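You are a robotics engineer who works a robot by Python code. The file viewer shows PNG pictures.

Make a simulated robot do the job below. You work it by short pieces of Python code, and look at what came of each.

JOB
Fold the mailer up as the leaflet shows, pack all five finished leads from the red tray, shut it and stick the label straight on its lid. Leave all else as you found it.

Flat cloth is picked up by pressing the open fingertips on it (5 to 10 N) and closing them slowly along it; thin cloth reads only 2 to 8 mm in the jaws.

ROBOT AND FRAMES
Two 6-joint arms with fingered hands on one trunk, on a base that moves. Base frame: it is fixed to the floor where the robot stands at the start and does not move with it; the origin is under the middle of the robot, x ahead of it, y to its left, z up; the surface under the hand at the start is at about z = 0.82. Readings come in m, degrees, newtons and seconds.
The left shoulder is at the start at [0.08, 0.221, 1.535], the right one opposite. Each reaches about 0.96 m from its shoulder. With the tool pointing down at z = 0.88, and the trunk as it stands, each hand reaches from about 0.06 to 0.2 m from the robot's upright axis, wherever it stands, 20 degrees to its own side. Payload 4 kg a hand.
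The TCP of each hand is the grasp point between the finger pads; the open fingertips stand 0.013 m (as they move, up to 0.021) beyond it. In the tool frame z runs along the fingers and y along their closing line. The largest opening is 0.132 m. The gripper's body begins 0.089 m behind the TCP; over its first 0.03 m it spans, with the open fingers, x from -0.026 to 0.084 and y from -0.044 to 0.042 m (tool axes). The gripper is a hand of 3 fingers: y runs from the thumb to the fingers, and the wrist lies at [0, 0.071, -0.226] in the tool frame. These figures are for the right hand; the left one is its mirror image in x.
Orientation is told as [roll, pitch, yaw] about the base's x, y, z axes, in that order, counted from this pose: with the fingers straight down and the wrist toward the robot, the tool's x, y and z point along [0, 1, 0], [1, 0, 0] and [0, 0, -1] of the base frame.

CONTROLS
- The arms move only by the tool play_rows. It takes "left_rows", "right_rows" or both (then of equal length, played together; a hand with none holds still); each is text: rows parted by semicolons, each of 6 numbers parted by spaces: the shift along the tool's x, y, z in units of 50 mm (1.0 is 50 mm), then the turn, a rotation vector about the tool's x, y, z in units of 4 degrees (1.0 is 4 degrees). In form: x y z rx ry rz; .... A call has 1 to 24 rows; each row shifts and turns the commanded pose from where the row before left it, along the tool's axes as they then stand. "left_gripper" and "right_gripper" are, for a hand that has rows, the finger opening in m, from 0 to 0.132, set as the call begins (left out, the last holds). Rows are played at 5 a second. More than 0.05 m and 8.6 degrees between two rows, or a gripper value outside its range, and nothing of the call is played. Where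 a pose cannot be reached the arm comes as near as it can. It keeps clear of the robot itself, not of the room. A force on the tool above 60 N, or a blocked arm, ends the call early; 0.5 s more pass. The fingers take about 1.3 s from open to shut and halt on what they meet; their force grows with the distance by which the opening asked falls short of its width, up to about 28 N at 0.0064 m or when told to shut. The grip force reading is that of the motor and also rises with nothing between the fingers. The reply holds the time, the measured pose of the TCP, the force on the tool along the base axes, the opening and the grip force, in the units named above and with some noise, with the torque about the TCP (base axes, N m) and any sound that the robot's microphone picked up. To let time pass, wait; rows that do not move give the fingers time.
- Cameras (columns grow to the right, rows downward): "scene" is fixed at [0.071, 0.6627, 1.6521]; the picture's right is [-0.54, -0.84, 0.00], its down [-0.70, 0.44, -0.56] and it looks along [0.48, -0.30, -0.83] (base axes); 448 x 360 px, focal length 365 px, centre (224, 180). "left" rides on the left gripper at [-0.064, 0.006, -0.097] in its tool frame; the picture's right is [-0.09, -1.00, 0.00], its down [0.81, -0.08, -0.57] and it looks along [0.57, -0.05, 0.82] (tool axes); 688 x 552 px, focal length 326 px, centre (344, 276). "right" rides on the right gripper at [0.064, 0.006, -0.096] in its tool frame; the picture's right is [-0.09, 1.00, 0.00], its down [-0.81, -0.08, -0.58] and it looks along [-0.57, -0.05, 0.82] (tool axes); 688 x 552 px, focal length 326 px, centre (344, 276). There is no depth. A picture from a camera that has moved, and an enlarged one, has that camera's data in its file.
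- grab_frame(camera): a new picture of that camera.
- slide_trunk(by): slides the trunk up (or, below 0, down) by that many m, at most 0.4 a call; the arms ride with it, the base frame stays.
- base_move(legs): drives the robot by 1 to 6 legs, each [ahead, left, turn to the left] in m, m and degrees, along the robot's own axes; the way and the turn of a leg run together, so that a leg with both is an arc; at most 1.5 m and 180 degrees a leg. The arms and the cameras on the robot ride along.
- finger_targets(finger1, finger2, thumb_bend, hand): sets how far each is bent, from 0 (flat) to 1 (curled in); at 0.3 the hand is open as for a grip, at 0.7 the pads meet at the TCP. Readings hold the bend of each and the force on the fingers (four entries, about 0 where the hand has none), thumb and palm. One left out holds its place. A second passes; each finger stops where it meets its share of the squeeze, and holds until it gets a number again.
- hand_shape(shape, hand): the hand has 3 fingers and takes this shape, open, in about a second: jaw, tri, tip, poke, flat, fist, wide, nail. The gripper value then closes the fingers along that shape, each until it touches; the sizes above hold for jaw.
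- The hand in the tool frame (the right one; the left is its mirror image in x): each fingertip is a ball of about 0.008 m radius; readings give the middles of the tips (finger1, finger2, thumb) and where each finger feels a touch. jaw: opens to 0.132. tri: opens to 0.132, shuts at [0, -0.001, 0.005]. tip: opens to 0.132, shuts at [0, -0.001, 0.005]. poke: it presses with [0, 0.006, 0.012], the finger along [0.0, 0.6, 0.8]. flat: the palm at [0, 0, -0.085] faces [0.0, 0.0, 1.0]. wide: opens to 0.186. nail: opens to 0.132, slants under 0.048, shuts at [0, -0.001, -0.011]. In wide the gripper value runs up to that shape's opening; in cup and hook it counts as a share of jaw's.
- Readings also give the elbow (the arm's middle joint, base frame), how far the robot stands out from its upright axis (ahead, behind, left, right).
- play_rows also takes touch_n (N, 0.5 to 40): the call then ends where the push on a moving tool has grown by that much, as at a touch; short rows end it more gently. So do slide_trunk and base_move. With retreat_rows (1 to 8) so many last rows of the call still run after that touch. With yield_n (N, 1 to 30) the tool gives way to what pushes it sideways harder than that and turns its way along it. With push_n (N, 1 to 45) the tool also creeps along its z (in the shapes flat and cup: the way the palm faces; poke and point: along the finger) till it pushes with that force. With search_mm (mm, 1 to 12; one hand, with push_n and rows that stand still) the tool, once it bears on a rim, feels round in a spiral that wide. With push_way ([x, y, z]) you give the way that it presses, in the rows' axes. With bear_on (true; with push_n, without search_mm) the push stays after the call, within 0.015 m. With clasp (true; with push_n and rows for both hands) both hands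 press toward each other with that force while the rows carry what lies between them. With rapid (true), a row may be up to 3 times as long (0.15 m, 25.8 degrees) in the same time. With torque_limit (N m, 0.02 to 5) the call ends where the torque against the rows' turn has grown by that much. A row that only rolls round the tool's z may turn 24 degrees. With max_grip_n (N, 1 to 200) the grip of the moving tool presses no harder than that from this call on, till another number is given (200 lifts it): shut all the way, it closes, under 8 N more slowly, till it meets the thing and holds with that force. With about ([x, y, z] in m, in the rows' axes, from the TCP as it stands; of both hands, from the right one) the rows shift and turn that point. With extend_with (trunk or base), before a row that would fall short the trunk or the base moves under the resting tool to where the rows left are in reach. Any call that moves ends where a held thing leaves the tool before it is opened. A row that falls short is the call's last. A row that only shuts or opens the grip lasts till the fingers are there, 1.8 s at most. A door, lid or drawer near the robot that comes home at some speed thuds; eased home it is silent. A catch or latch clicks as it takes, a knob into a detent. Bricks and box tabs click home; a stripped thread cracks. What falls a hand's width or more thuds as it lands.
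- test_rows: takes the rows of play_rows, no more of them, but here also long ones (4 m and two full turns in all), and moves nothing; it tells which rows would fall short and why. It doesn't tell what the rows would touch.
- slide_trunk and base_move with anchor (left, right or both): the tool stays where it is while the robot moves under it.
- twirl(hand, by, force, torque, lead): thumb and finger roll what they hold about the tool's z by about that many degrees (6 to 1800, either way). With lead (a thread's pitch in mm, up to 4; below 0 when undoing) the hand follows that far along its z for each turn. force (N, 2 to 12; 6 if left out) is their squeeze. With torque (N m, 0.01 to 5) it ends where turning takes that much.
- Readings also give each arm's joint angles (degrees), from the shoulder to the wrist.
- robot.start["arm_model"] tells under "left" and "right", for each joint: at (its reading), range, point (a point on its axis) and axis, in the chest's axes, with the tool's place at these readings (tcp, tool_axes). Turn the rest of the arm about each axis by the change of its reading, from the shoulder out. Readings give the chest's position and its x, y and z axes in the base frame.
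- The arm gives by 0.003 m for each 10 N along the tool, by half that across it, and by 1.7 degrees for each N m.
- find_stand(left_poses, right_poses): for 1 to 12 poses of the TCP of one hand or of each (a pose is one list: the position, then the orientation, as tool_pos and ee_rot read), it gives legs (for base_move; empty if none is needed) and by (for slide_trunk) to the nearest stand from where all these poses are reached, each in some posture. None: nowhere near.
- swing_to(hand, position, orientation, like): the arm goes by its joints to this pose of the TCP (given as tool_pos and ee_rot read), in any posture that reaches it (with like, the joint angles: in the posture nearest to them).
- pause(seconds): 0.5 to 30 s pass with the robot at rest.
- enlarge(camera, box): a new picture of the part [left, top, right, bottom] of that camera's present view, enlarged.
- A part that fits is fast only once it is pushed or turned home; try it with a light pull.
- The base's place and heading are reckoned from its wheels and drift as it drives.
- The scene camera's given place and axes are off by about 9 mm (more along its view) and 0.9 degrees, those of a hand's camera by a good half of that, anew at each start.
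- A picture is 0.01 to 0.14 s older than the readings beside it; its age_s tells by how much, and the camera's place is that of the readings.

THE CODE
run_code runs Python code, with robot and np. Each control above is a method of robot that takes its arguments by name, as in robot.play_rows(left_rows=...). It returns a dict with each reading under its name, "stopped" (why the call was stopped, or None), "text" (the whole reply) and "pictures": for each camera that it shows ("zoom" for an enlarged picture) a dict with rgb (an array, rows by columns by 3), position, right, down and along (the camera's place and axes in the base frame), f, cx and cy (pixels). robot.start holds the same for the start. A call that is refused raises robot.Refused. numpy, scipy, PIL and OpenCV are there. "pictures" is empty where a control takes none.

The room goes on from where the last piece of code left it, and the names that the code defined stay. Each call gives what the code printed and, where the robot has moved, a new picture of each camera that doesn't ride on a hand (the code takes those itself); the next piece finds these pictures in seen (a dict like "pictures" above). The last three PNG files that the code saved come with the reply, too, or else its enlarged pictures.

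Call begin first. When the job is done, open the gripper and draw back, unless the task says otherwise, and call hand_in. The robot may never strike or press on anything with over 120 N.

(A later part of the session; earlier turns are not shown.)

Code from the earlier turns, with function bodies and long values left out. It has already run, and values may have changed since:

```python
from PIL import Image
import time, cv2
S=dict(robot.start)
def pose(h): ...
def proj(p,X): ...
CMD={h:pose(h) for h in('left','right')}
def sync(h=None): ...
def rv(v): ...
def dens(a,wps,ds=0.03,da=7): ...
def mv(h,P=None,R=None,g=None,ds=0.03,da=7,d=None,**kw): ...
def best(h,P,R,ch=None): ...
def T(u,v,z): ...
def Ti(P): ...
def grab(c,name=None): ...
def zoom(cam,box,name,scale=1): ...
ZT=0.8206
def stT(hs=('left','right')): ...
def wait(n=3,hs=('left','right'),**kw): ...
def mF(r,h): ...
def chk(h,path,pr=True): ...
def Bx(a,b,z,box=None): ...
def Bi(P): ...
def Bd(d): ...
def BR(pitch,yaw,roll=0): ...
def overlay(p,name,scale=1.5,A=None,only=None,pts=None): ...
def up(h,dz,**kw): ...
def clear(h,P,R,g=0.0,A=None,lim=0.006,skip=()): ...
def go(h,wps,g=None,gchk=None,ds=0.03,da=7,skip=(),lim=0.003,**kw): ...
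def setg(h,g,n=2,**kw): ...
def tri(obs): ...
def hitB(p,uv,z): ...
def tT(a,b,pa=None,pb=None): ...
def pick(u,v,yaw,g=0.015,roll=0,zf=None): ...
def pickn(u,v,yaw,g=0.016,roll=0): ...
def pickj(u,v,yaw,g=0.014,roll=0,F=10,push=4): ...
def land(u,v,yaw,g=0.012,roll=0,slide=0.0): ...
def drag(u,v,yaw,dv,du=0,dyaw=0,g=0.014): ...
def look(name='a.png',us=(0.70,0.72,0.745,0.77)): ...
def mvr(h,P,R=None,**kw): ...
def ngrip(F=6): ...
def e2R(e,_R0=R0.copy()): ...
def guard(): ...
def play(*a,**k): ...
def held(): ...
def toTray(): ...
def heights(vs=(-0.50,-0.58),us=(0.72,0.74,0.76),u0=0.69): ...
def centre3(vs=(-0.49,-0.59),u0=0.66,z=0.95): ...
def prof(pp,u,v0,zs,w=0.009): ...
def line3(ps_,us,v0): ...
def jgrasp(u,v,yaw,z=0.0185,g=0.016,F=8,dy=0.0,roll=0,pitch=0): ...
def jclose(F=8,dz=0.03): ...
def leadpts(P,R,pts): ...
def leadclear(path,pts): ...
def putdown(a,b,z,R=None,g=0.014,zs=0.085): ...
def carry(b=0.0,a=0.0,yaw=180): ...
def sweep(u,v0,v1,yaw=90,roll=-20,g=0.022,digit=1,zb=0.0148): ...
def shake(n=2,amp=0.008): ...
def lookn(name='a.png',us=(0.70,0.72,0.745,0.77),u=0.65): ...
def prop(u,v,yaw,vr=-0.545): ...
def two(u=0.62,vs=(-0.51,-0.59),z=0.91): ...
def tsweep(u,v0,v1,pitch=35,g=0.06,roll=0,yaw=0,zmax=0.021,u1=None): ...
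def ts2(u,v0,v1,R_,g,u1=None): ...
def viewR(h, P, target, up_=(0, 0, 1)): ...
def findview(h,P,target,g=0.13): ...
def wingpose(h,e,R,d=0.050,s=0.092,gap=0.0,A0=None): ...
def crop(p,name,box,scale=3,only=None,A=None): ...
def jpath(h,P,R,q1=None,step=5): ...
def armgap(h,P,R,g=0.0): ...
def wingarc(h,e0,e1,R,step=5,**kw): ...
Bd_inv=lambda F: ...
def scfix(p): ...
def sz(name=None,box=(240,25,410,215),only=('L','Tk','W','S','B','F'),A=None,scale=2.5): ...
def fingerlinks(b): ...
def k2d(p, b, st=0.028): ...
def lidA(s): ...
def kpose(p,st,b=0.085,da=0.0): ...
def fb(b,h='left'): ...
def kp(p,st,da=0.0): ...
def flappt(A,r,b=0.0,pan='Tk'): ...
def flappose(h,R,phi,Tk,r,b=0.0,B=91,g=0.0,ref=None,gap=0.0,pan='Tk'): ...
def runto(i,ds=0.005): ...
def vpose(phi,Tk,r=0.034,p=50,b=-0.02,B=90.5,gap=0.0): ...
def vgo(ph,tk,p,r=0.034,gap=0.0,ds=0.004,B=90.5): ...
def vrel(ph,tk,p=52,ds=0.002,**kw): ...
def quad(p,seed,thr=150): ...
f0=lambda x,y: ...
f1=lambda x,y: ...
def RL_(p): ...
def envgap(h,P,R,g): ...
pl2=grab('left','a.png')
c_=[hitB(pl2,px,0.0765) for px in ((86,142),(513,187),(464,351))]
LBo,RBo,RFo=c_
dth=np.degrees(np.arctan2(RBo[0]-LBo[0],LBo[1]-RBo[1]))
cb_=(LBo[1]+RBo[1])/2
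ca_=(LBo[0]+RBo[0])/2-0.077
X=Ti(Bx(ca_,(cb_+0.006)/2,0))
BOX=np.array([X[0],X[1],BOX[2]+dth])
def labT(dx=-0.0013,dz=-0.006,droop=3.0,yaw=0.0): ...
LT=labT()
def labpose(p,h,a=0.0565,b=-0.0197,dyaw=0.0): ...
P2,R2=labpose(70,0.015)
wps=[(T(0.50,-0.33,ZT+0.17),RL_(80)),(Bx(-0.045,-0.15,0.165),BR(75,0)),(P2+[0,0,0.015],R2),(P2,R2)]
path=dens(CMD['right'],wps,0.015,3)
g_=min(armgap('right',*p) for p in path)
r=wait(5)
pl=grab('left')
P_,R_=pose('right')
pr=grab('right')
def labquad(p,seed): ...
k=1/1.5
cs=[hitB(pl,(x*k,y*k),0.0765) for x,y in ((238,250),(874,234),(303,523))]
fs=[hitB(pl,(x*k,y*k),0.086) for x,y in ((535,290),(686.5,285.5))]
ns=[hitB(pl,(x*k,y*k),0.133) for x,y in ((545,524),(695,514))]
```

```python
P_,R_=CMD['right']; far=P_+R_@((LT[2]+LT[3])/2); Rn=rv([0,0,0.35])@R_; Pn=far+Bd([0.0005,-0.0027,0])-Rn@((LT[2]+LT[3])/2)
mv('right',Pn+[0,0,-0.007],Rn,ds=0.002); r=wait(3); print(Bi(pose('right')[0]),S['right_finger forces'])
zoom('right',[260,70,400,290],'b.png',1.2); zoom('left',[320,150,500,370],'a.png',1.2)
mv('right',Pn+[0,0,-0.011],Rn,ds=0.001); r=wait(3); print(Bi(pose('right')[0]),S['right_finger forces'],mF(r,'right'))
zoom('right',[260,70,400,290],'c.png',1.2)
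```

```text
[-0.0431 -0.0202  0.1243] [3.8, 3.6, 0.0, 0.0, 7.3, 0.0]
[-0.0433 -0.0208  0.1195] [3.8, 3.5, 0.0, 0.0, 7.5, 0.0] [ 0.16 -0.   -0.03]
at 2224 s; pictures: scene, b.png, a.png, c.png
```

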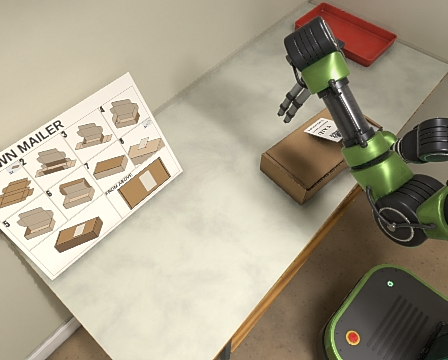

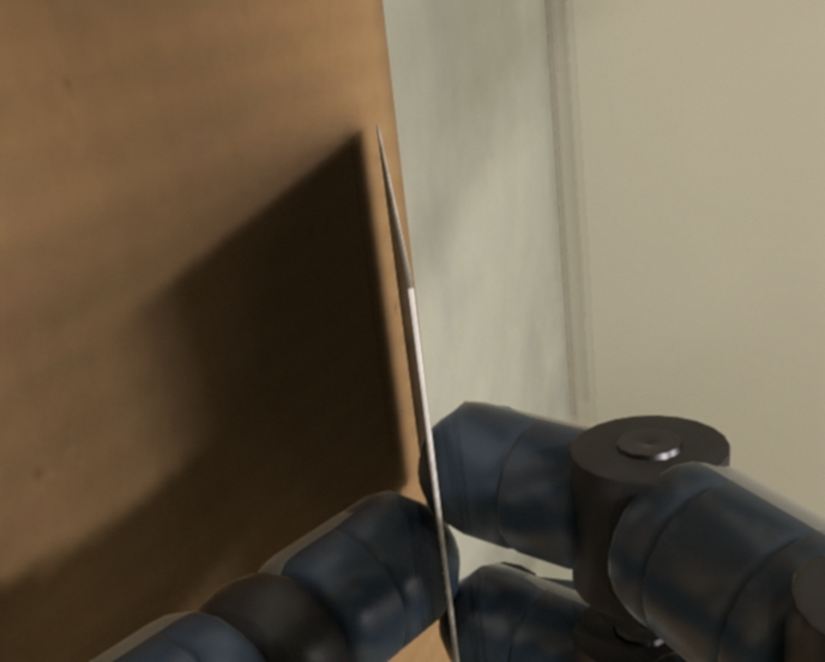

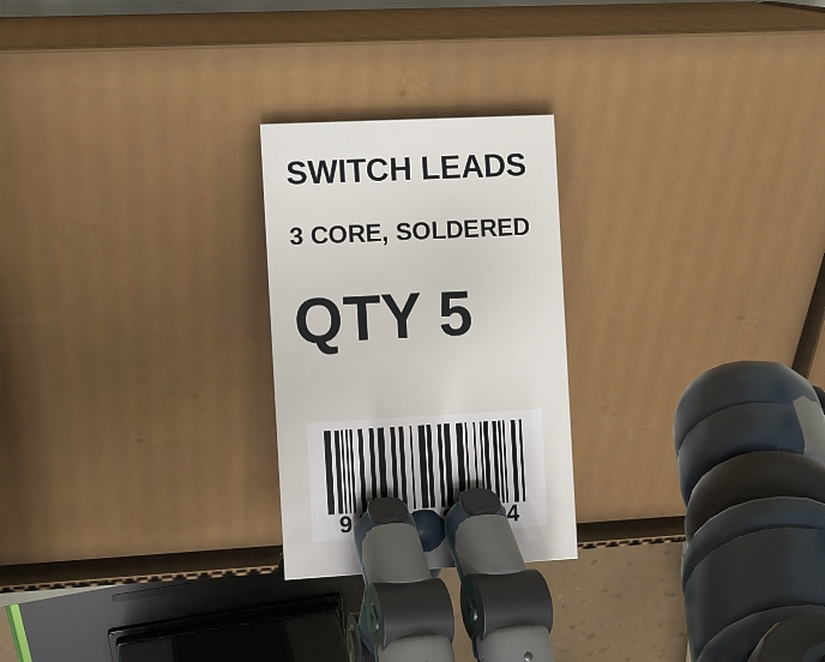

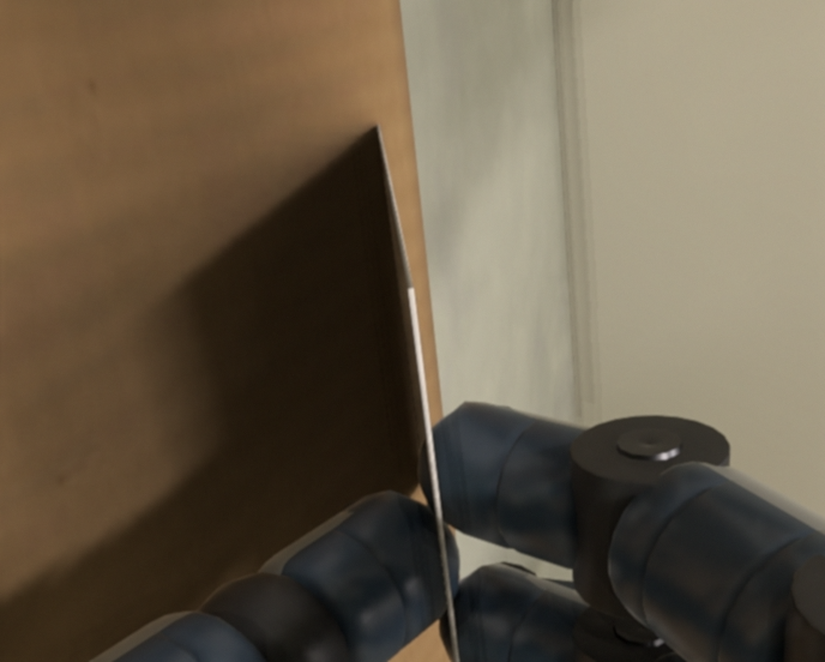

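```python
mv('right',Pn+Bd([-0.001,0,-0.014]),Rn,ds=0.001); r=wait(2); print(Bi(pose('right')[0]),S['right_finger forces'],mF(r,'right'))
r=setg('right',0.008,5); print(S['right_finger_gap'],S['right_finger forces'],r.get('right_touch'),mF(r,'right'))
zoom('right',[240,70,420,350],'b.png',1.2); pl=zoom('left',[150,130,600,380],'a.png',1.5)
```

```text
[-0.0442 -0.0191  0.117 ] [4.0, 3.6, 0.0, 0.0, 7.5, 0.0] [-0.26  0.02  0.28]
0.0086 [0.0, 0.1, 0.1, 0.1, 0.0, 0.0] None [-0.11 -0.13 -0.1 ]
at 2227 s; pictures: scene, b.png, a.png
```

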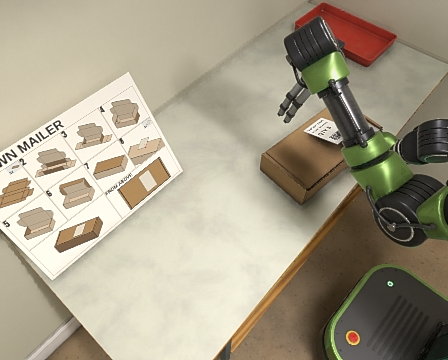

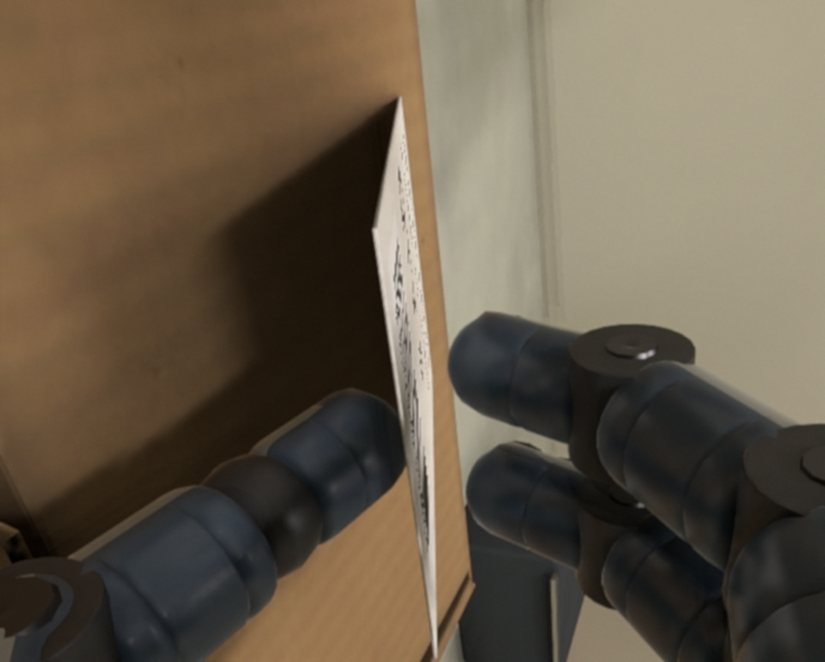

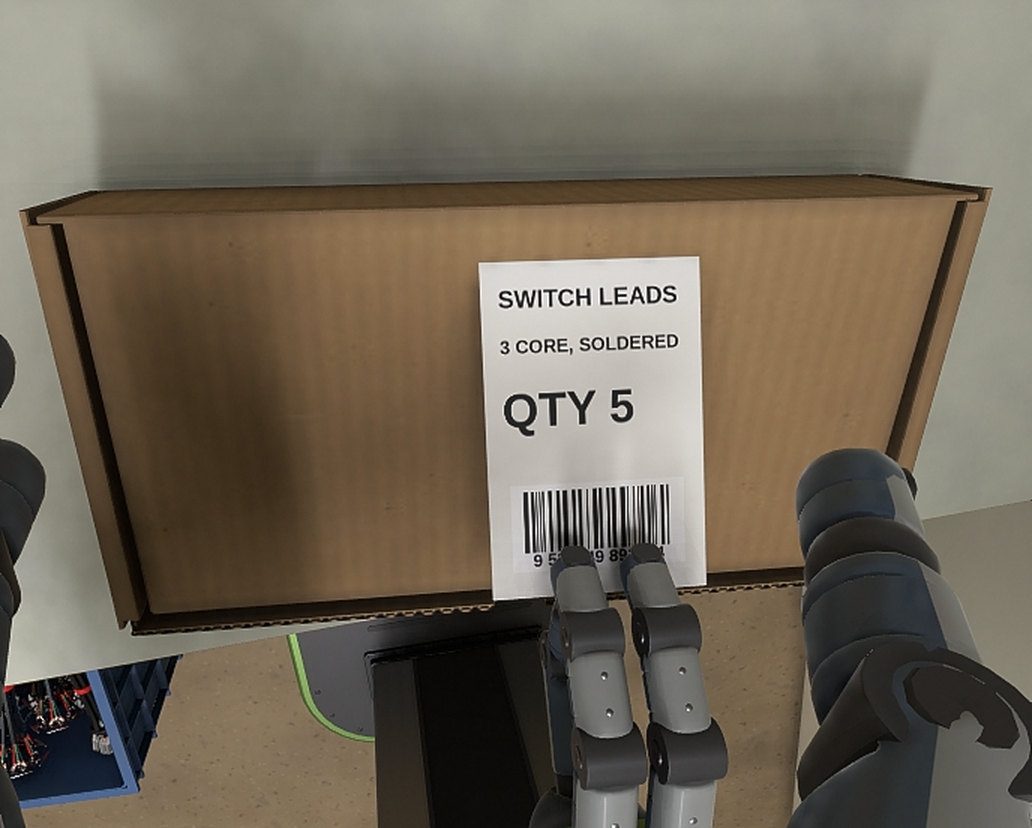

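```python
def farcorners(p):
    # far edge corners of the label in a left-camera picture, on the lid plane
    res=0.0002; aa=np.arange(0.085,-0.085,-res); bv=np.arange(0.17,-0.17,-res)
    A_,B_=np.meshgrid(aa,bv,indexing='ij'); X=Bx(0,0,0.0757)[None,None]+A_[...,None]*Bd([1,0,0])+B_[...,None]*Bd([0,1,0])
    uv=proj(p,X.reshape(-1,3)).reshape(len(aa),len(bv),2).astype(np.float32)-0.5
    im=cv2.remap(np.asarray(p['rgb']).astype(np.uint8),uv[...,0],uv[...,1],cv2.INTER_LINEAR); return im,aa,bv
def faredge(p):
    im,aa,bv=farcorners(p); f=im.astype(float); m=(f[...,2]/(f[...,0]+1)>0.85)&(f[...,0]>120)
    cols=[np.argmin(abs(bv-b)) for b in (0.005,-0.045)]; r0=np.argmin(abs(aa-0.068))
    a_=[aa[r0+np.argmax(m[r0:,c])] for c in cols]; r1=np.argmin(abs(aa-(np.mean(a_)-0.004))); idx=np.where(m[r1]&(abs(bv+0.02)<0.07))[0]
    print('far a',np.round(a_,4),'b',round(bv[idx[0]],4),round(bv[idx[-1]],4)); return im
faredge(pl)
mv('right',d=Bd([-0.005,0,-0.001]),ds=0.001); wait(2)
pl=zoom('left',[150,130,600,380],'a.png',1.5); faredge(pl); zoom('right',[240,70,420,350],'b.png',1.2)
```

```text
far a [0.0564 0.0564] b 0.0146 -0.061
far a [0.0556 0.0556] b 0.0146 -0.061
at 2229 s; pictures: scene, a.png, b.png
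```

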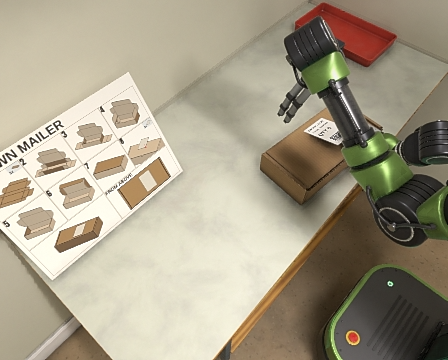

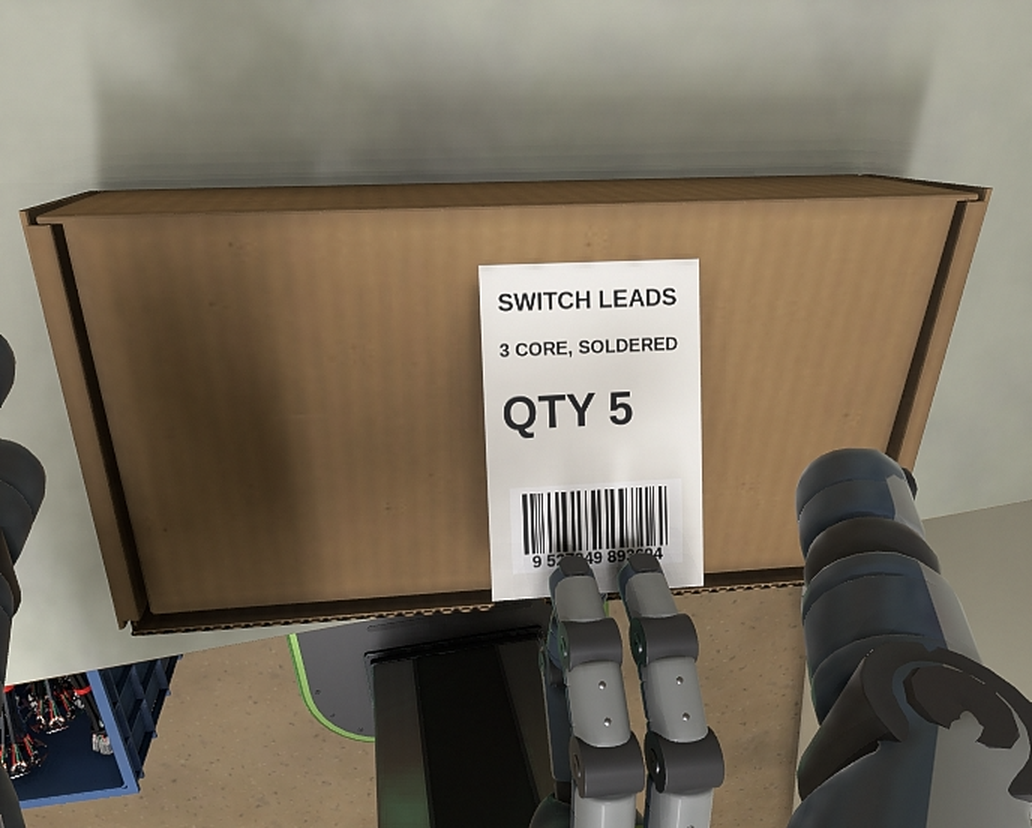

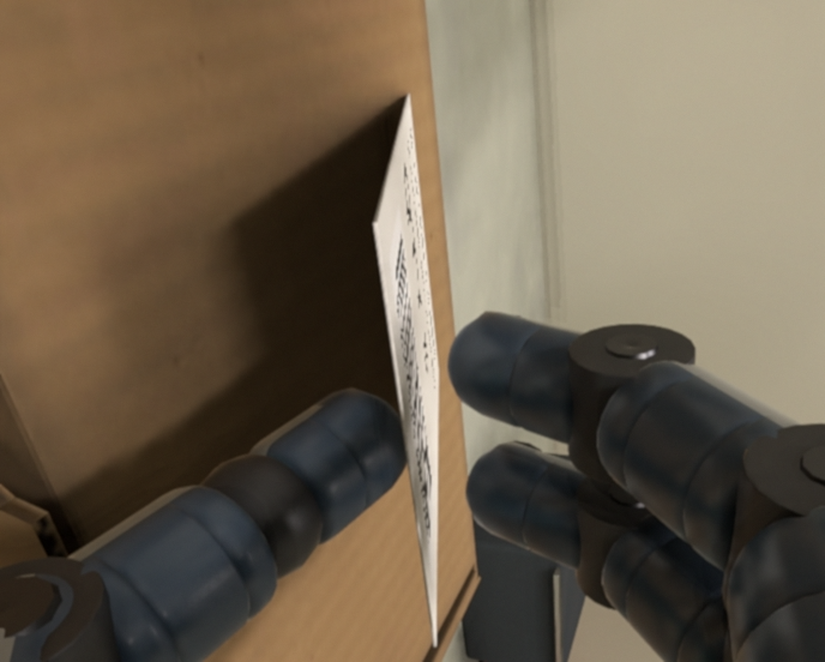

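```python
P_,R_=CMD['right']
for da,dz in ((-0.006,-0.001),(-0.012,-0.002),(-0.018,-0.003),(-0.024,-0.003)): print(clear('right',P_+Bd([da,0,dz]),R_,0.008,lim=0.008))
r=mv('right',P_+Bd([-0.008,0,-0.001]),ds=0.001); r=mv('right',P_+Bd([-0.022,0,-0.002]),ds=0.001,touch_n=3); print(r['stopped']); sync('right'); wait(3)
pl=zoom('left',[150,130,600,380],'a.png',1.5); faredge(pl); zoom('right',[200,50,440,350],'b.png',1.2)
```

```text
[]
[]
[]
[]
None
far a [0.0608 0.0596] b 0.0138 -0.0618
at 2235 s; pictures: scene, a.png, b.png
```

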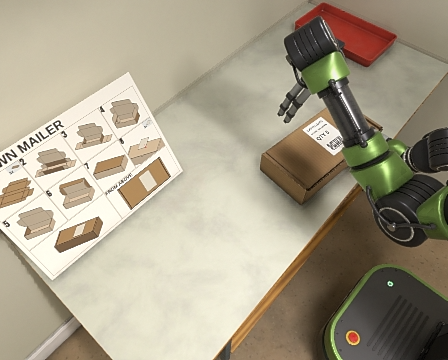

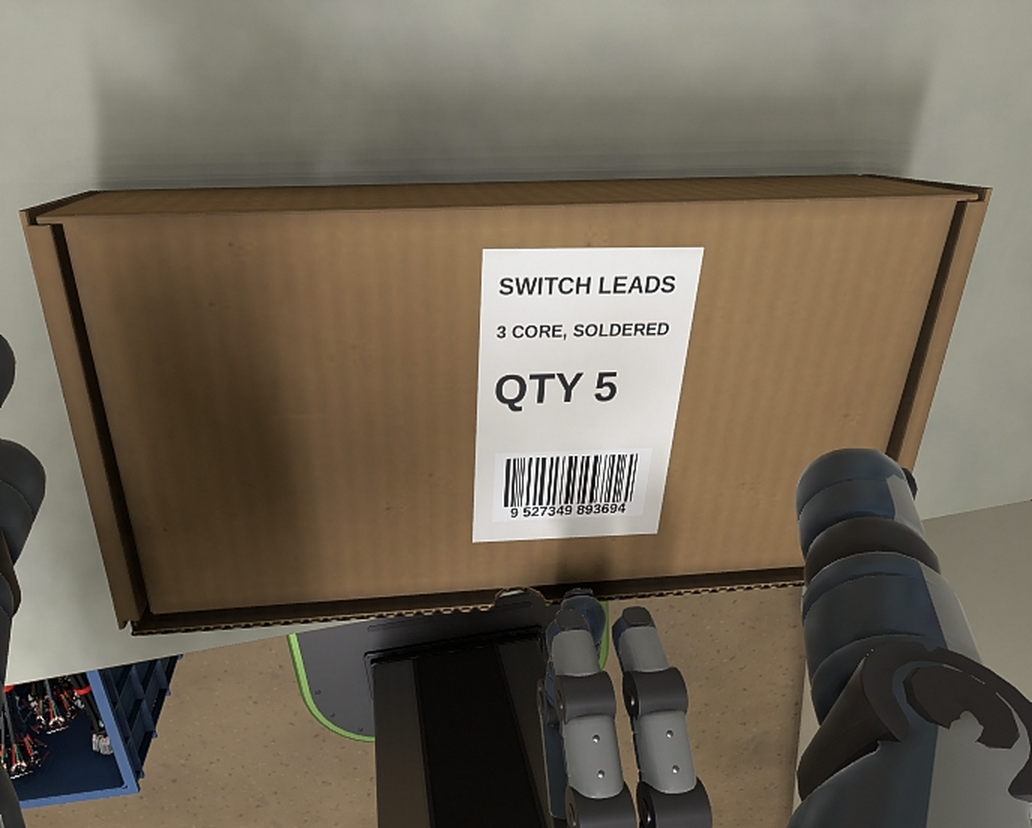

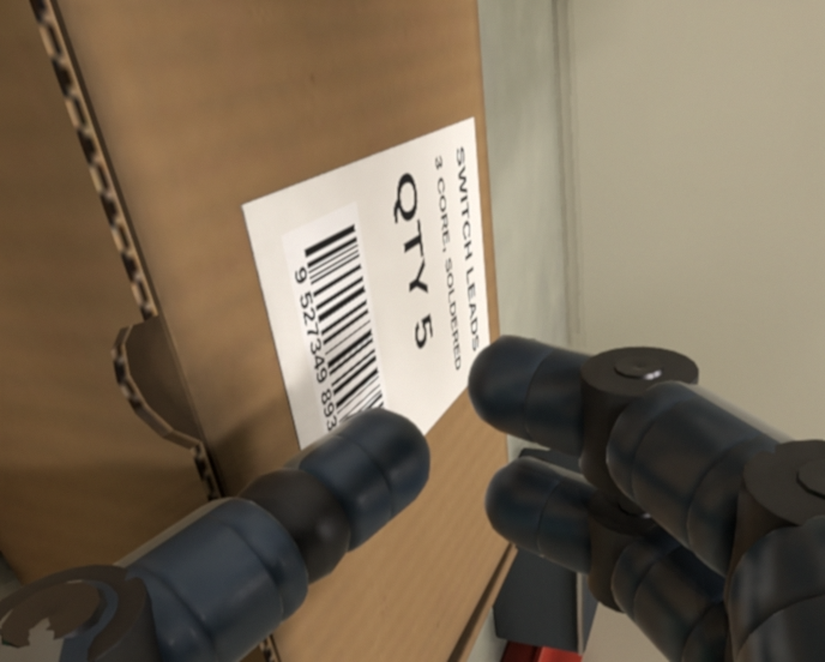

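```python
mv('right',d=Bd([-0.03,0,0.04]),ds=0.01); go('right',[(Bx(-0.08,-0.26,0.18),BR(70,0))]); wait(3)
def measure(p,name='a.png'):
    im,aa,bv=farcorners(p); f=im.astype(float); w=np.clip((f[...,2]/(f[...,0]+1)-0.55)/0.4,0,1)*(f[...,0]>70)
    m=((w>0.5)|(f.sum(2)<120))&(abs(aa)<0.067)[:,None]&(abs(bv+0.022)<0.055)[None]
    m=cv2.morphologyEx(m.astype(np.uint8),cv2.MORPH_CLOSE,np.ones((15,15),np.uint8)); n,lab=cv2.connectedComponents(m); c=(lab==lab[len(aa)//2,np.argmin(abs(bv+0.02))])
    rows=np.where(c.any(1))[0][15:-15]; Lb=np.array([bv[np.argmax(c[r])] for r in rows]); Rb_=np.array([bv[len(bv)-1-np.argmax(c[r][::-1])] for r in rows])
    cols=np.where(c.any(0))[0][20:-20]; Fa=np.array([aa[np.argmax(c[:,k])] for k in cols]); Na=np.array([aa[len(aa)-1-np.argmax(c[::-1,k])] for k in cols])
    print('label sides b',Lb.mean().round(4),Rb_.mean().round(4),'ends a',Fa.mean().round(4),Na.mean().round(4),'angles',[round(np.degrees(np.polyfit(aa[rows],x,1)[0]),2) for x in (Lb,Rb_)],[round(-np.degrees(np.polyfit(bv[cols],x,1)[0]),2) for x in (Fa,Na)])
    im2=im.copy()
    for a_ in (0.075,-0.0735): cv2.line(im2,(0,int((0.085-a_)/0.0002)),(1699,int((0.085-a_)/0.0002)),(0,80,255),1)
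    Image.fromarray(im2).resize((1360,680),Image.LANCZOS).save(name); return im
pl=zoom('left',[150,130,600,380],None); im_=measure(pl)
```

```text
label sides b 0.0154 -0.0601 ends a 0.0604 -0.0515 angles [np.float64(-1.62), np.float64(-2.11)] [np.float64(-1.3), np.float64(-1.07)]
at 2240 s; pictures: scene, a.png
```

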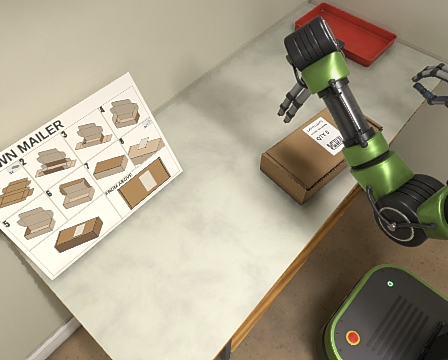

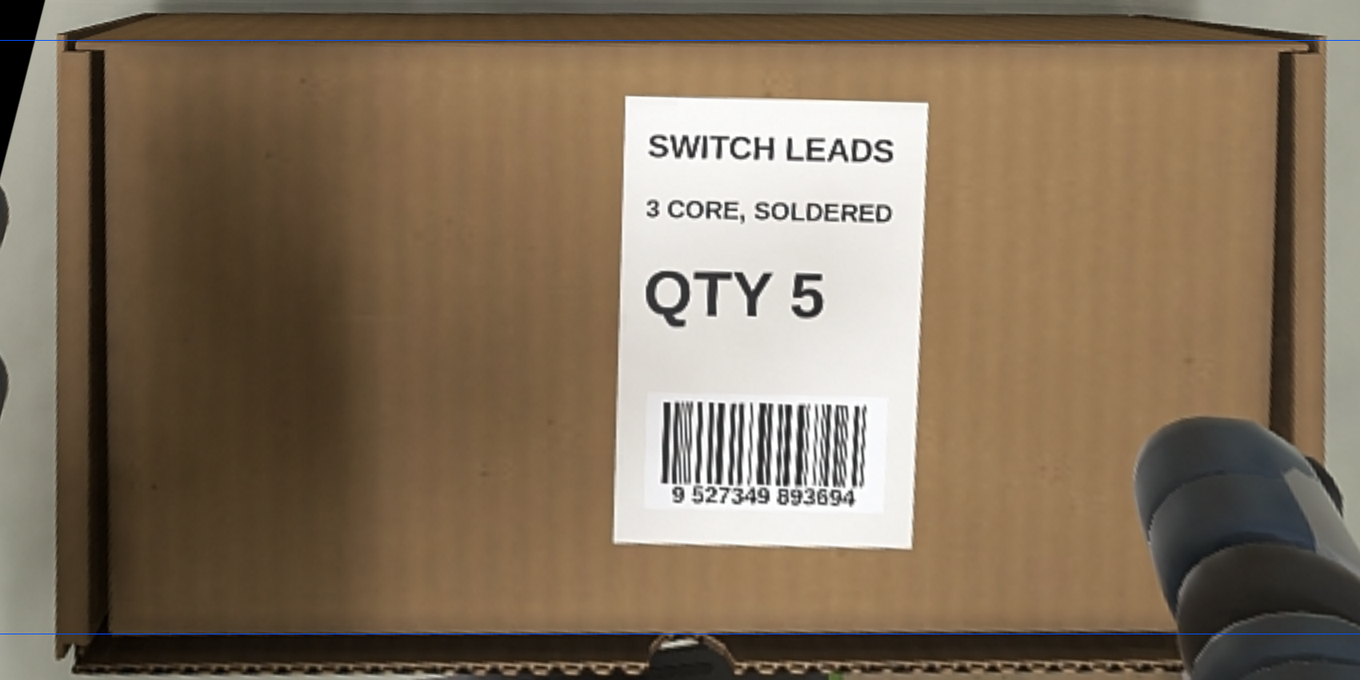

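```python
pl=zoom('left',[150,130,600,380],None); print(measure(pl))
```

```text
label sides b 0.0154 -0.0601 ends a 0.0604 -0.0515 angles [np.float64(-1.62), np.float64(-2.11)] [np.float64(-1.29), np.float64(-1.01)]
[[[  0   0   0]
  [  0   0   0]
  [  0   0   0]
  ...
  [168 168 153]
  [168 169 154]
  [168 169 154]]

 [[  0   0   0]
  [  0   0   0]
  [  0   0   0]
  ...
  [168 168 153]
  [168 168 153]
  [168 169 154]]

 [[  0   0   0]
  [  0   0   0]
  [  0   0   0]
  ...
  [168 168 154]
  [168 168 154]
  [168 168 154]]

 ...

 [[170 170 157]
  [169 170 156]
  [169 169 155]
  ...
  [ 55  62  64]
  [ 55  62  64]
  [ 55  61  64]]

 [[170 170 157]
  [170 170 156]
  [169 169 156]
  ...
  [ 55  62  64]
  [ 55  62  64]
  [ 55  61  64]]

 [[170 171 157]
  [170 170 156]
  [169 169 155]
  ...
  [ 55  62  64]
  [ 55  62  64]
  [ 55  62  64]]]
at 2240 s; pictures: a.png
```

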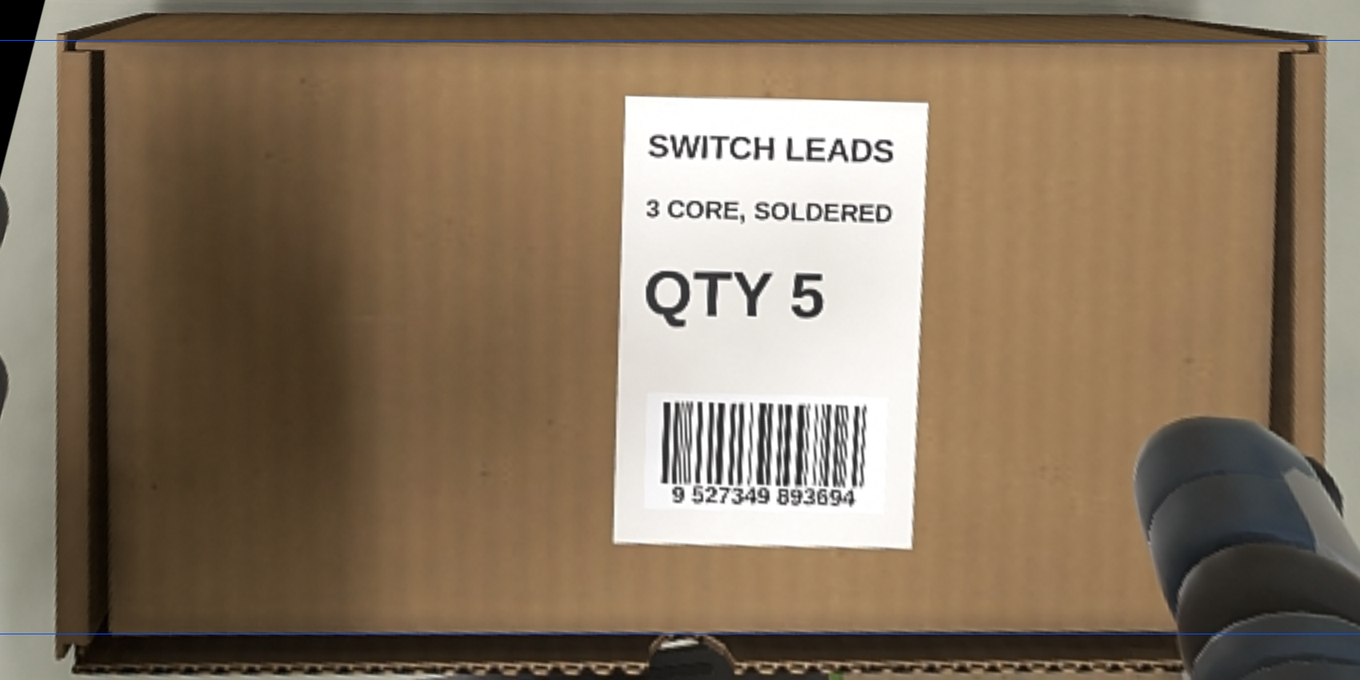

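```python
p=grab('scene','s.png')
print(stT())
import os,glob
print(sorted(glob.glob('*.png'),key=os.path.getmtime)[:60])
```

```text
left T [0.5346 0.0182 1.0364] F [-0.6  0.3  0.9] gap 0.1319 gf 0.0 q [-11, 27, 0, 97, 47, -106, 107]
  right T [ 0.3849 -0.2747  1.0022] F [-0.   0.3 -0.5] gap 0.0086 gf 0.1 q [7, -30, 0, 140, 0, -80, -1]
None
['c.png', 'b.png', 'a.png', 's.png']
at 2240 s; pictures: s.png
```

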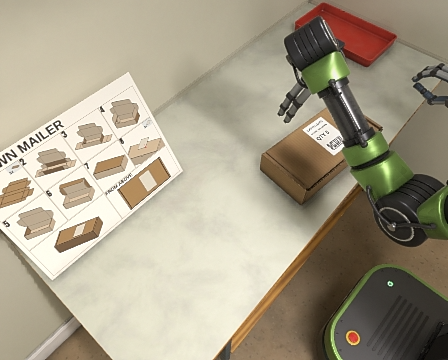

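```python
z1=zoom('scene',[100,125,190,215],'a.png')
z2=zoom('scene',[40,190,130,280],'b.png')
```

```text
at 2240 s; pictures: a.png, b.png
```

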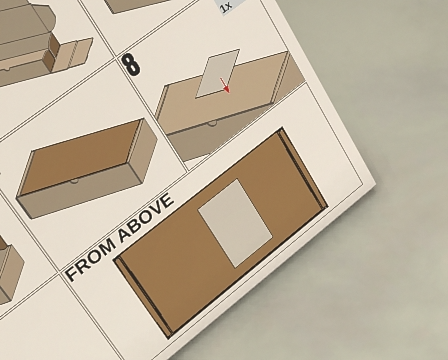

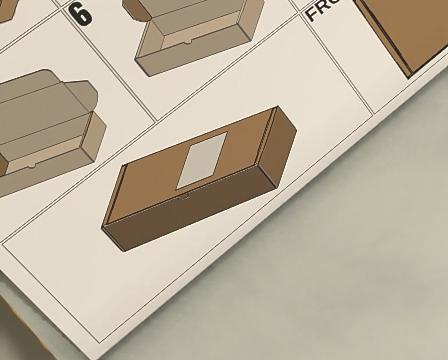

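```python
r=setg('left',0.0,n=8,max_grip_n=200)
Rp=BR(5,84,0)
for Rq in [BR(5,84,0),BR(10,84,-6),BR(0,90,0),BR(10,90,0)]:
    for (a,b) in [(0.003,-0.022),(0.045,-0.022),(-0.04,-0.022)]:
        P=Bx(a,b,0.088)
        path=jpath('left',P,Rq)
        print(a,b,chk('left',path,pr=False), armgap('left',P,Rq))
```

```text
0.003 -0.022 11.283184270333791 (np.float64(0.179), 'boxx', 'cam')
0.045 -0.022 11.0733607774458 (np.float64(0.197), 'palm', 'ftip')
-0.04 -0.022 11.021424022561817 (np.float64(0.153), 'palm', 'cam')
0.003 -0.022 11.363303105024883 (np.float64(0.184), 'palm', 'cam')
0.045 -0.022 11.57181070151718 (np.float64(0.203), 'palm', 'ftip')
-0.04 -0.022 11.228889050461163 (np.float64(0.156), 'palm', 'cam')
0.003 -0.022 11.386925133518744 (np.float64(0.183), 'boxx', 'cam')
0.045 -0.022 12.35781327347604 (np.float64(0.202), 'palm', 'ftip')
-0.04 -0.022 11.096142954026448 (np.float64(0.159), 'boxx', 'cam')
0.003 -0.022 11.627197804058866 (np.float64(0.168), 'boxx', 'cam')
0.045 -0.022 13.449522229602707 (np.float64(0.193), 'palm', 'ftip')
-0.04 -0.022 11.47591177981964 (np.float64(0.146), 'flange', 'cam')
at 2246 s; pictures: scene
```

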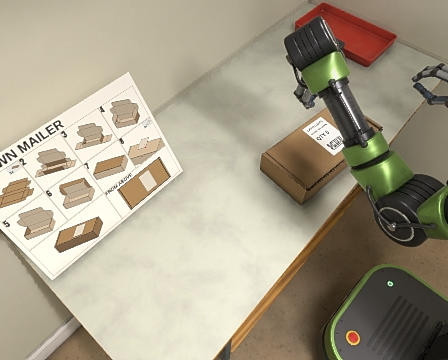

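```python
Rp=BR(3,88,0)
r=go('left',[(Bx(0.003,-0.022,0.14),Rp),(Bx(0.003,-0.022,0.108),Rp)],g=0.0)
stT()
print(Bi(S['left']['tool_pos']) if isinstance(S.get('left'),dict) and 'tool_pos' in S['left'] else S.keys())
p=grab('left','a.png')
sz('b.png')
```

```text
left T [ 0.4827 -0.0447  0.928 ] F [-0.8  0.2  0.5] gap 0.0 gf 27.7 q [-21, 21, 0, 90, 38, -95, 111]
  right T [ 0.385  -0.2749  1.0023] F [ 0.2 -0.7 -0.8] gap 0.0086 gf 0.1 q [7, -30, 0, 140, 0, -80, -1]
dict_keys(['stopped', 'text', 't', 'left_tool_pos', 'left_ee_rot', 'left_ft_force', 'left_moment', 'left_finger_gap', 'left_gripper_force', 'left_shape', 'left_bend', 'left_finger forces', 'left_fingertips', 'left_joint angles', 'left_elbow', 'right_tool_pos', 'right_ee_rot', 'right_ft_force', 'right_moment', 'right_finger_gap', 'right_gripper_force', 'right_shape', 'right_bend', 'right_finger forces', 'right_fingertips', 'right_joint angles', 'right_elbow', 'trunk travel left (down, up)', 'robot x, y, heading', 'stands out', 'chest position', 'chest axes', 'pictures', 'arm_model', 'left hand out of reach, approached as far as the arm can', 'right hand out of reach, approached as far as the arm can', "left joints allow a turn about the tool's z of", "right joints allow a turn about the tool's z of", 'left_mean force', 'right_mean force', 'stopped in row 11 (right hand)', 'stopped in row 8 (left hand)', 'stopped in row 8 (right hand)', 'left_touch', 'stopped in row 9 (left hand)', 'right_touch', 'stopped in row 3 (left hand)', 'stopped in row 7 (left hand)', 'left_still pressing with', 'stopped in row 5 (left hand)', 'stopped in row 4 (left hand)', 'stopped in row 16 (left hand)', 'stopped in row 6 (left hand)', 'stopped in row 7 (right hand)', 'right_still pressing with', 'heard', 'stopped in row 2 (right hand)',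 'stopped in row 5 (right hand)', 'stopped in row 14 (right hand)', 'stopped in row 10 (right hand)', 'stopped in row 9 (right hand)', 'stopped in row 12 (right hand)', 'stopped in row 13 (right hand)', 'stopped in row 6 (right hand)', 'stopped in row 21 (right hand)', 'stopped in row 4 (right hand)', 'stopped in row 20 (right hand)'])
at 2248 s; pictures: scene, a.png, b.png
```

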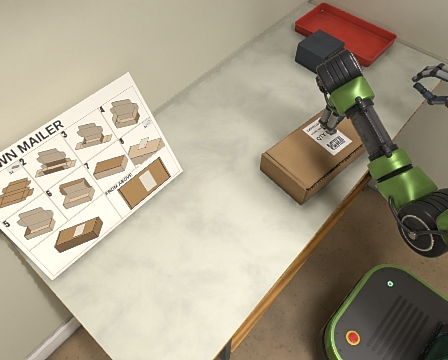

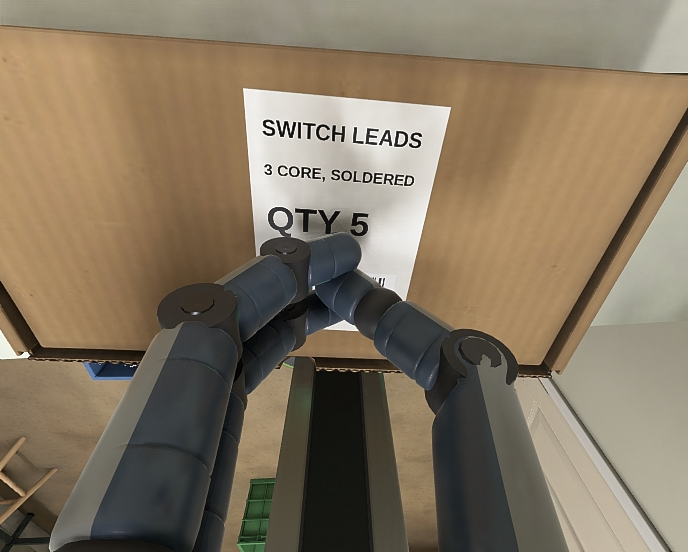

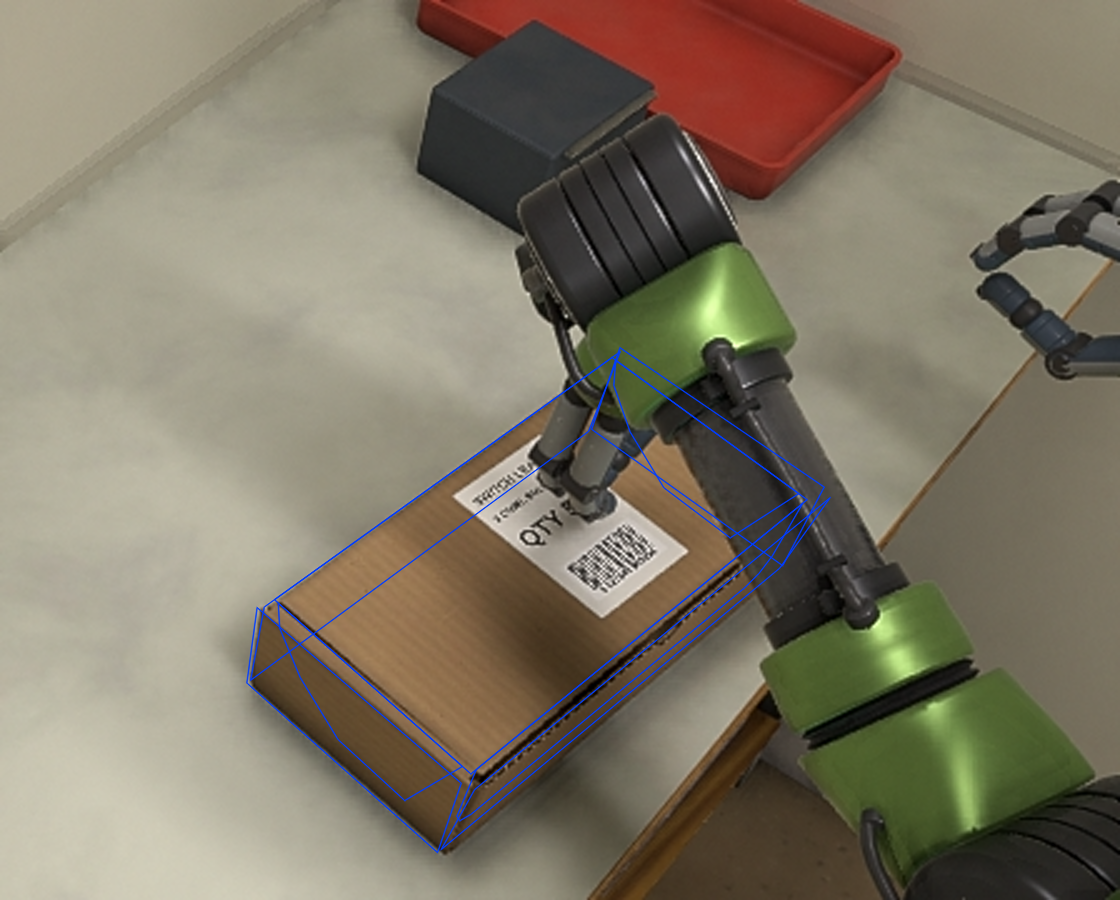

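```python
r=mv('left',Bx(0.003,-0.022,0.080),Rp,ds=0.004,touch_n=3)
print(r['stopped'], Bi(np.array(r['left_tool_pos'])), r['left_ft_force'])
r=wait(8,hs=('left',),push_n=8)
print(r['stopped'], Bi(np.array(r['left_tool_pos'])), r['left_ft_force'], r.get('left_mean force'), r.get('heard'))
p=grab('left','a.png')
sz('b.png',only=())
```

```text
STOPPED stopped in row 7 (left hand): the force on the tool changed by as much as was asked; the commanded pose now lies on the row's line, as far along as the tool got False
stopped in row 7 (left hand): the force on the tool changed by as much as was asked; the commanded pose now lies on the row's line, as far along as the tool got [-0.0015 -0.0224  0.0855] [0.9, 0.4, 0.5]
None [-0.0008 -0.0213  0.0854] [-3.2, 0.4, 7.0] [-2.62, 0.78, 7.3] None
at 2252 s; pictures: scene, a.png, b.png
```

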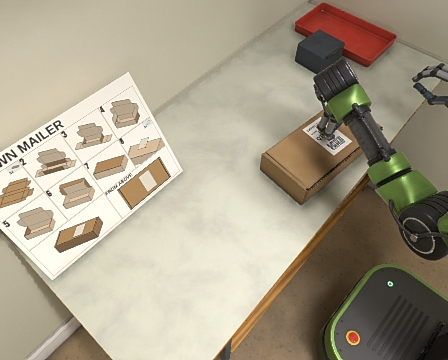

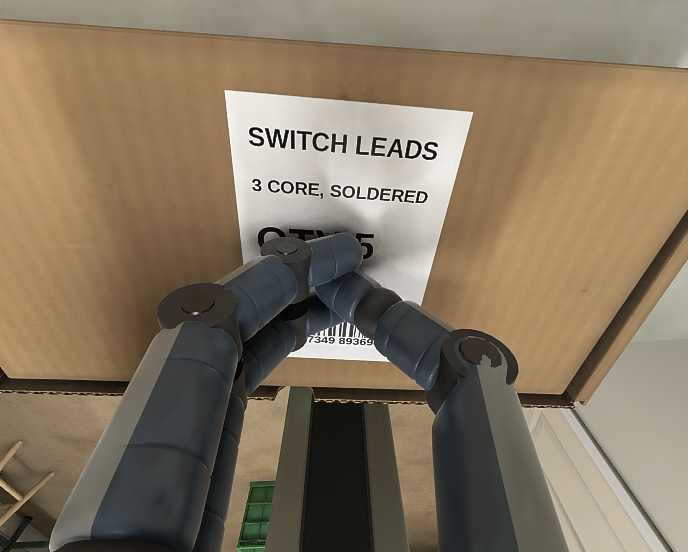

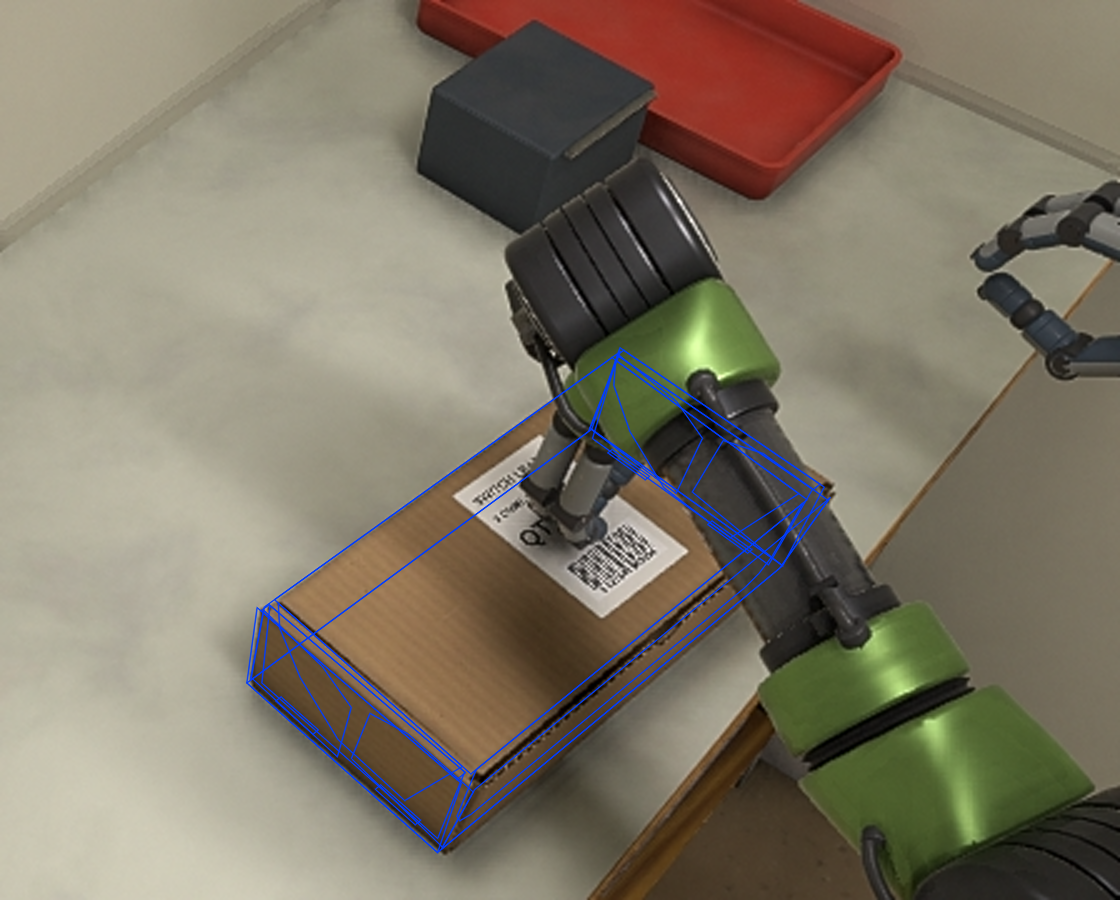

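```python
r=up('left',0.012)
print(Bi(np.array(r['left_tool_pos'])))
Rp2=BR(8,86,0)
def pressat(a,b,F=9,n=6):
    r=mv('left',Bx(a,b,0.100),Rp2,ds=0.015)
    r=wait(1,hs=('left',))
    zt=0.087+0.004*a/0.15*2
    r=mv('left',Bx(a,b,zt-0.006),Rp2,ds=0.004,touch_n=3)
    p1=Bi(np.array(r['left_tool_pos']))
    r=wait(n,hs=('left',),push_n=F)
    print((a,b),'touch',np.round(p1,4),'press',np.round(Bi(np.array(r['left_tool_pos'])),4), r.get('left_mean force'), r.get('heard'), r['stopped'])
    r=up('left',0.012)
for (a,b) in [(0.025,-0.022),(0.043,-0.022),(-0.02,-0.022),(-0.038,-0.022)]:
    pressat(a,b)
p=grab('left','a.png')
```

```text
[-0.0013 -0.0211  0.0948]
  STOPPED stopped in row 5 (left hand): the force on the tool changed by as much as was asked; the commanded pose now lies on the row's line, as far along as the tool got False
(0.025, -0.022) touch [ 0.0253 -0.0228  0.0878] press [ 0.0261 -0.0226  0.0873] [-2.31, 1.65, 7.29] None None
  STOPPED stopped in row 5 (left hand): the force on the tool changed by as much as was asked; the commanded pose now lies on the row's line, as far along as the tool got False
(0.043, -0.022) touch [ 0.0416 -0.02    0.0878] press [ 0.0418 -0.0195  0.0856] [-1.12, 1.41, 6.93] None None
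  STOPPED stopped in row 6 (left hand): the force on the tool changed by as much as was asked; the commanded pose now lies on the row's line, as far along as the tool got False
(-0.02, -0.022) touch [-0.0187 -0.0218  0.0846] press [-0.0195 -0.021   0.0851] [-1.69, 1.95, 7.19] None None
  STOPPED stopped in row 6 (left hand): the force on the tool changed by as much as was asked; the commanded pose now lies on the row's line, as far along as the tool got False
(-0.038, -0.022) touch [-0.0386 -0.021   0.0852] press [-0.0372 -0.0199  0.0841] [-1.23, 1.42, 6.9] None None
at 2277 s; pictures: scene, a.png
```

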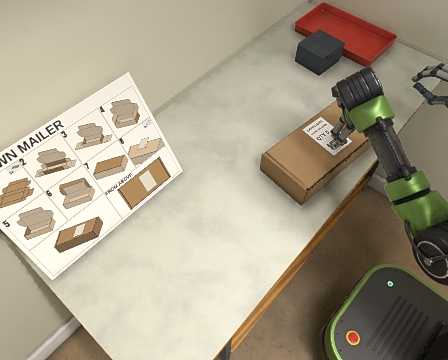

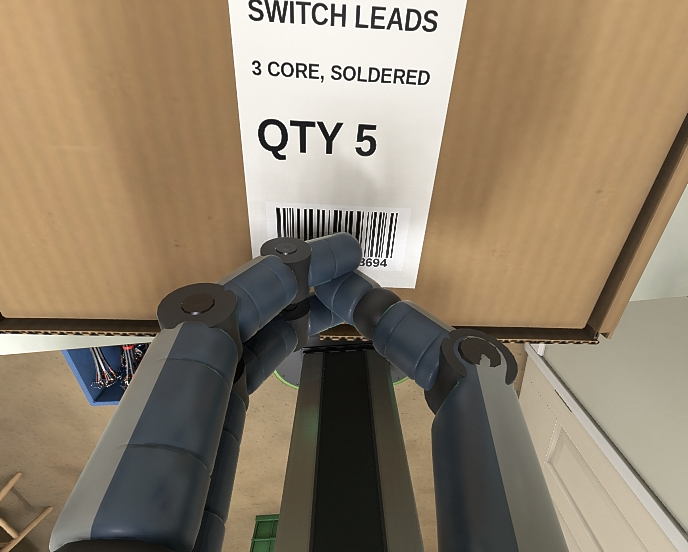

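```python
for (a,b) in [(-0.038,0.000),(-0.012,0.000),(0.016,0.000),(0.043,0.000),(0.043,-0.047),(0.016,-0.047),(-0.012,-0.047),(-0.038,-0.047)]:
    pressat(a,b,F=10,n=6)
r=go('left',[(Bx(0.0,-0.02,0.13),Rp2),(Bx(0.05,0.045,0.215),BR(10,84,-6))])
r=setg('left',0.132,n=7)
pl=zoom('left',[150,130,600,380],None); _=measure(pl)
```

```text
STOPPED stopped in row 6 (left hand): the force on the tool changed by as much as was asked; the commanded pose now lies on the row's line, as far along as the tool got False
(-0.038, 0.0) touch [-0.037   0.0003  0.0855] press [-0.0375  0.0005  0.0855] [-1.8, 2.59, 7.67] None None
  STOPPED stopped in row 5 (left hand): the force on the tool changed by as much as was asked; the commanded pose now lies on the row's line, as far along as the tool got False
(-0.012, 0.0) touch [-0.0117 -0.0018  0.0872] press [-0.0114 -0.0001  0.0847] [-1.88, 2.13, 7.78] None None
  STOPPED stopped in row 5 (left hand): the force on the tool changed by as much as was asked; the commanded pose now lies on the row's line, as far along as the tool got False
(0.016, 0.0) touch [0.0168 0.0003 0.0866] press [0.0157 0.0006 0.0854] [-2.33, 2.1, 7.61] None None
  STOPPED stopped in row 5 (left hand): the force on the tool changed by as much as was asked; the commanded pose now lies on the row's line, as far along as the tool got False
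(0.043, 0.0) touch [0.0452 0.001  0.0872] press [0.0452 0.0008 0.0858] [-1.56, 1.61, 7.49] None None
  STOPPED stopped in row 5 (left hand): the force on the tool changed by as much as was asked; the commanded pose now lies on the row's line, as far along as the tool got False
(0.043, -0.047) touch [ 0.0432 -0.0464  0.0873] press [ 0.0428 -0.0457  0.0852] [-2.03, 2.0, 7.89] None None
  STOPPED stopped in row 5 (left hand): the force on the tool changed by as much as was asked; the commanded pose now lies on the row's line, as far along as the tool got False
(0.016, -0.047) touch [ 0.0151 -0.0467  0.0861] press [ 0.0154 -0.0476  0.0858] [-1.77, 2.18, 8.04] None None
  STOPPED stopped in row 5 (left hand): the force on the tool changed by as much as was asked; the commanded pose now lies on the row's line, as far along as the tool got False
(-0.012, -0.047) touch [-0.0121 -0.0468  0.0854] press [-0.0114 -0.0462  0.0845] [-1.55, 1.81, 7.92] None None
  STOPPED stopped in row 6 (left hand): the force on the tool changed by as much as was asked; the commanded pose now lies on the row's line, as far along as the tool got False
(-0.038, -0.047) touch [-0.0379 -0.0468  0.0852] press [-0.0378 -0.0464  0.0831] [-2.27, 1.92, 7.79] None None
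label sides b 0.0148 -0.0607 ends a 0.0602 -0.052 angles [np.float64(-1.54), np.float64(-2.01)] [np.float64(-1.03), np.float64(-1.04)]
at 2328 s; pictures: scene, a.png
```

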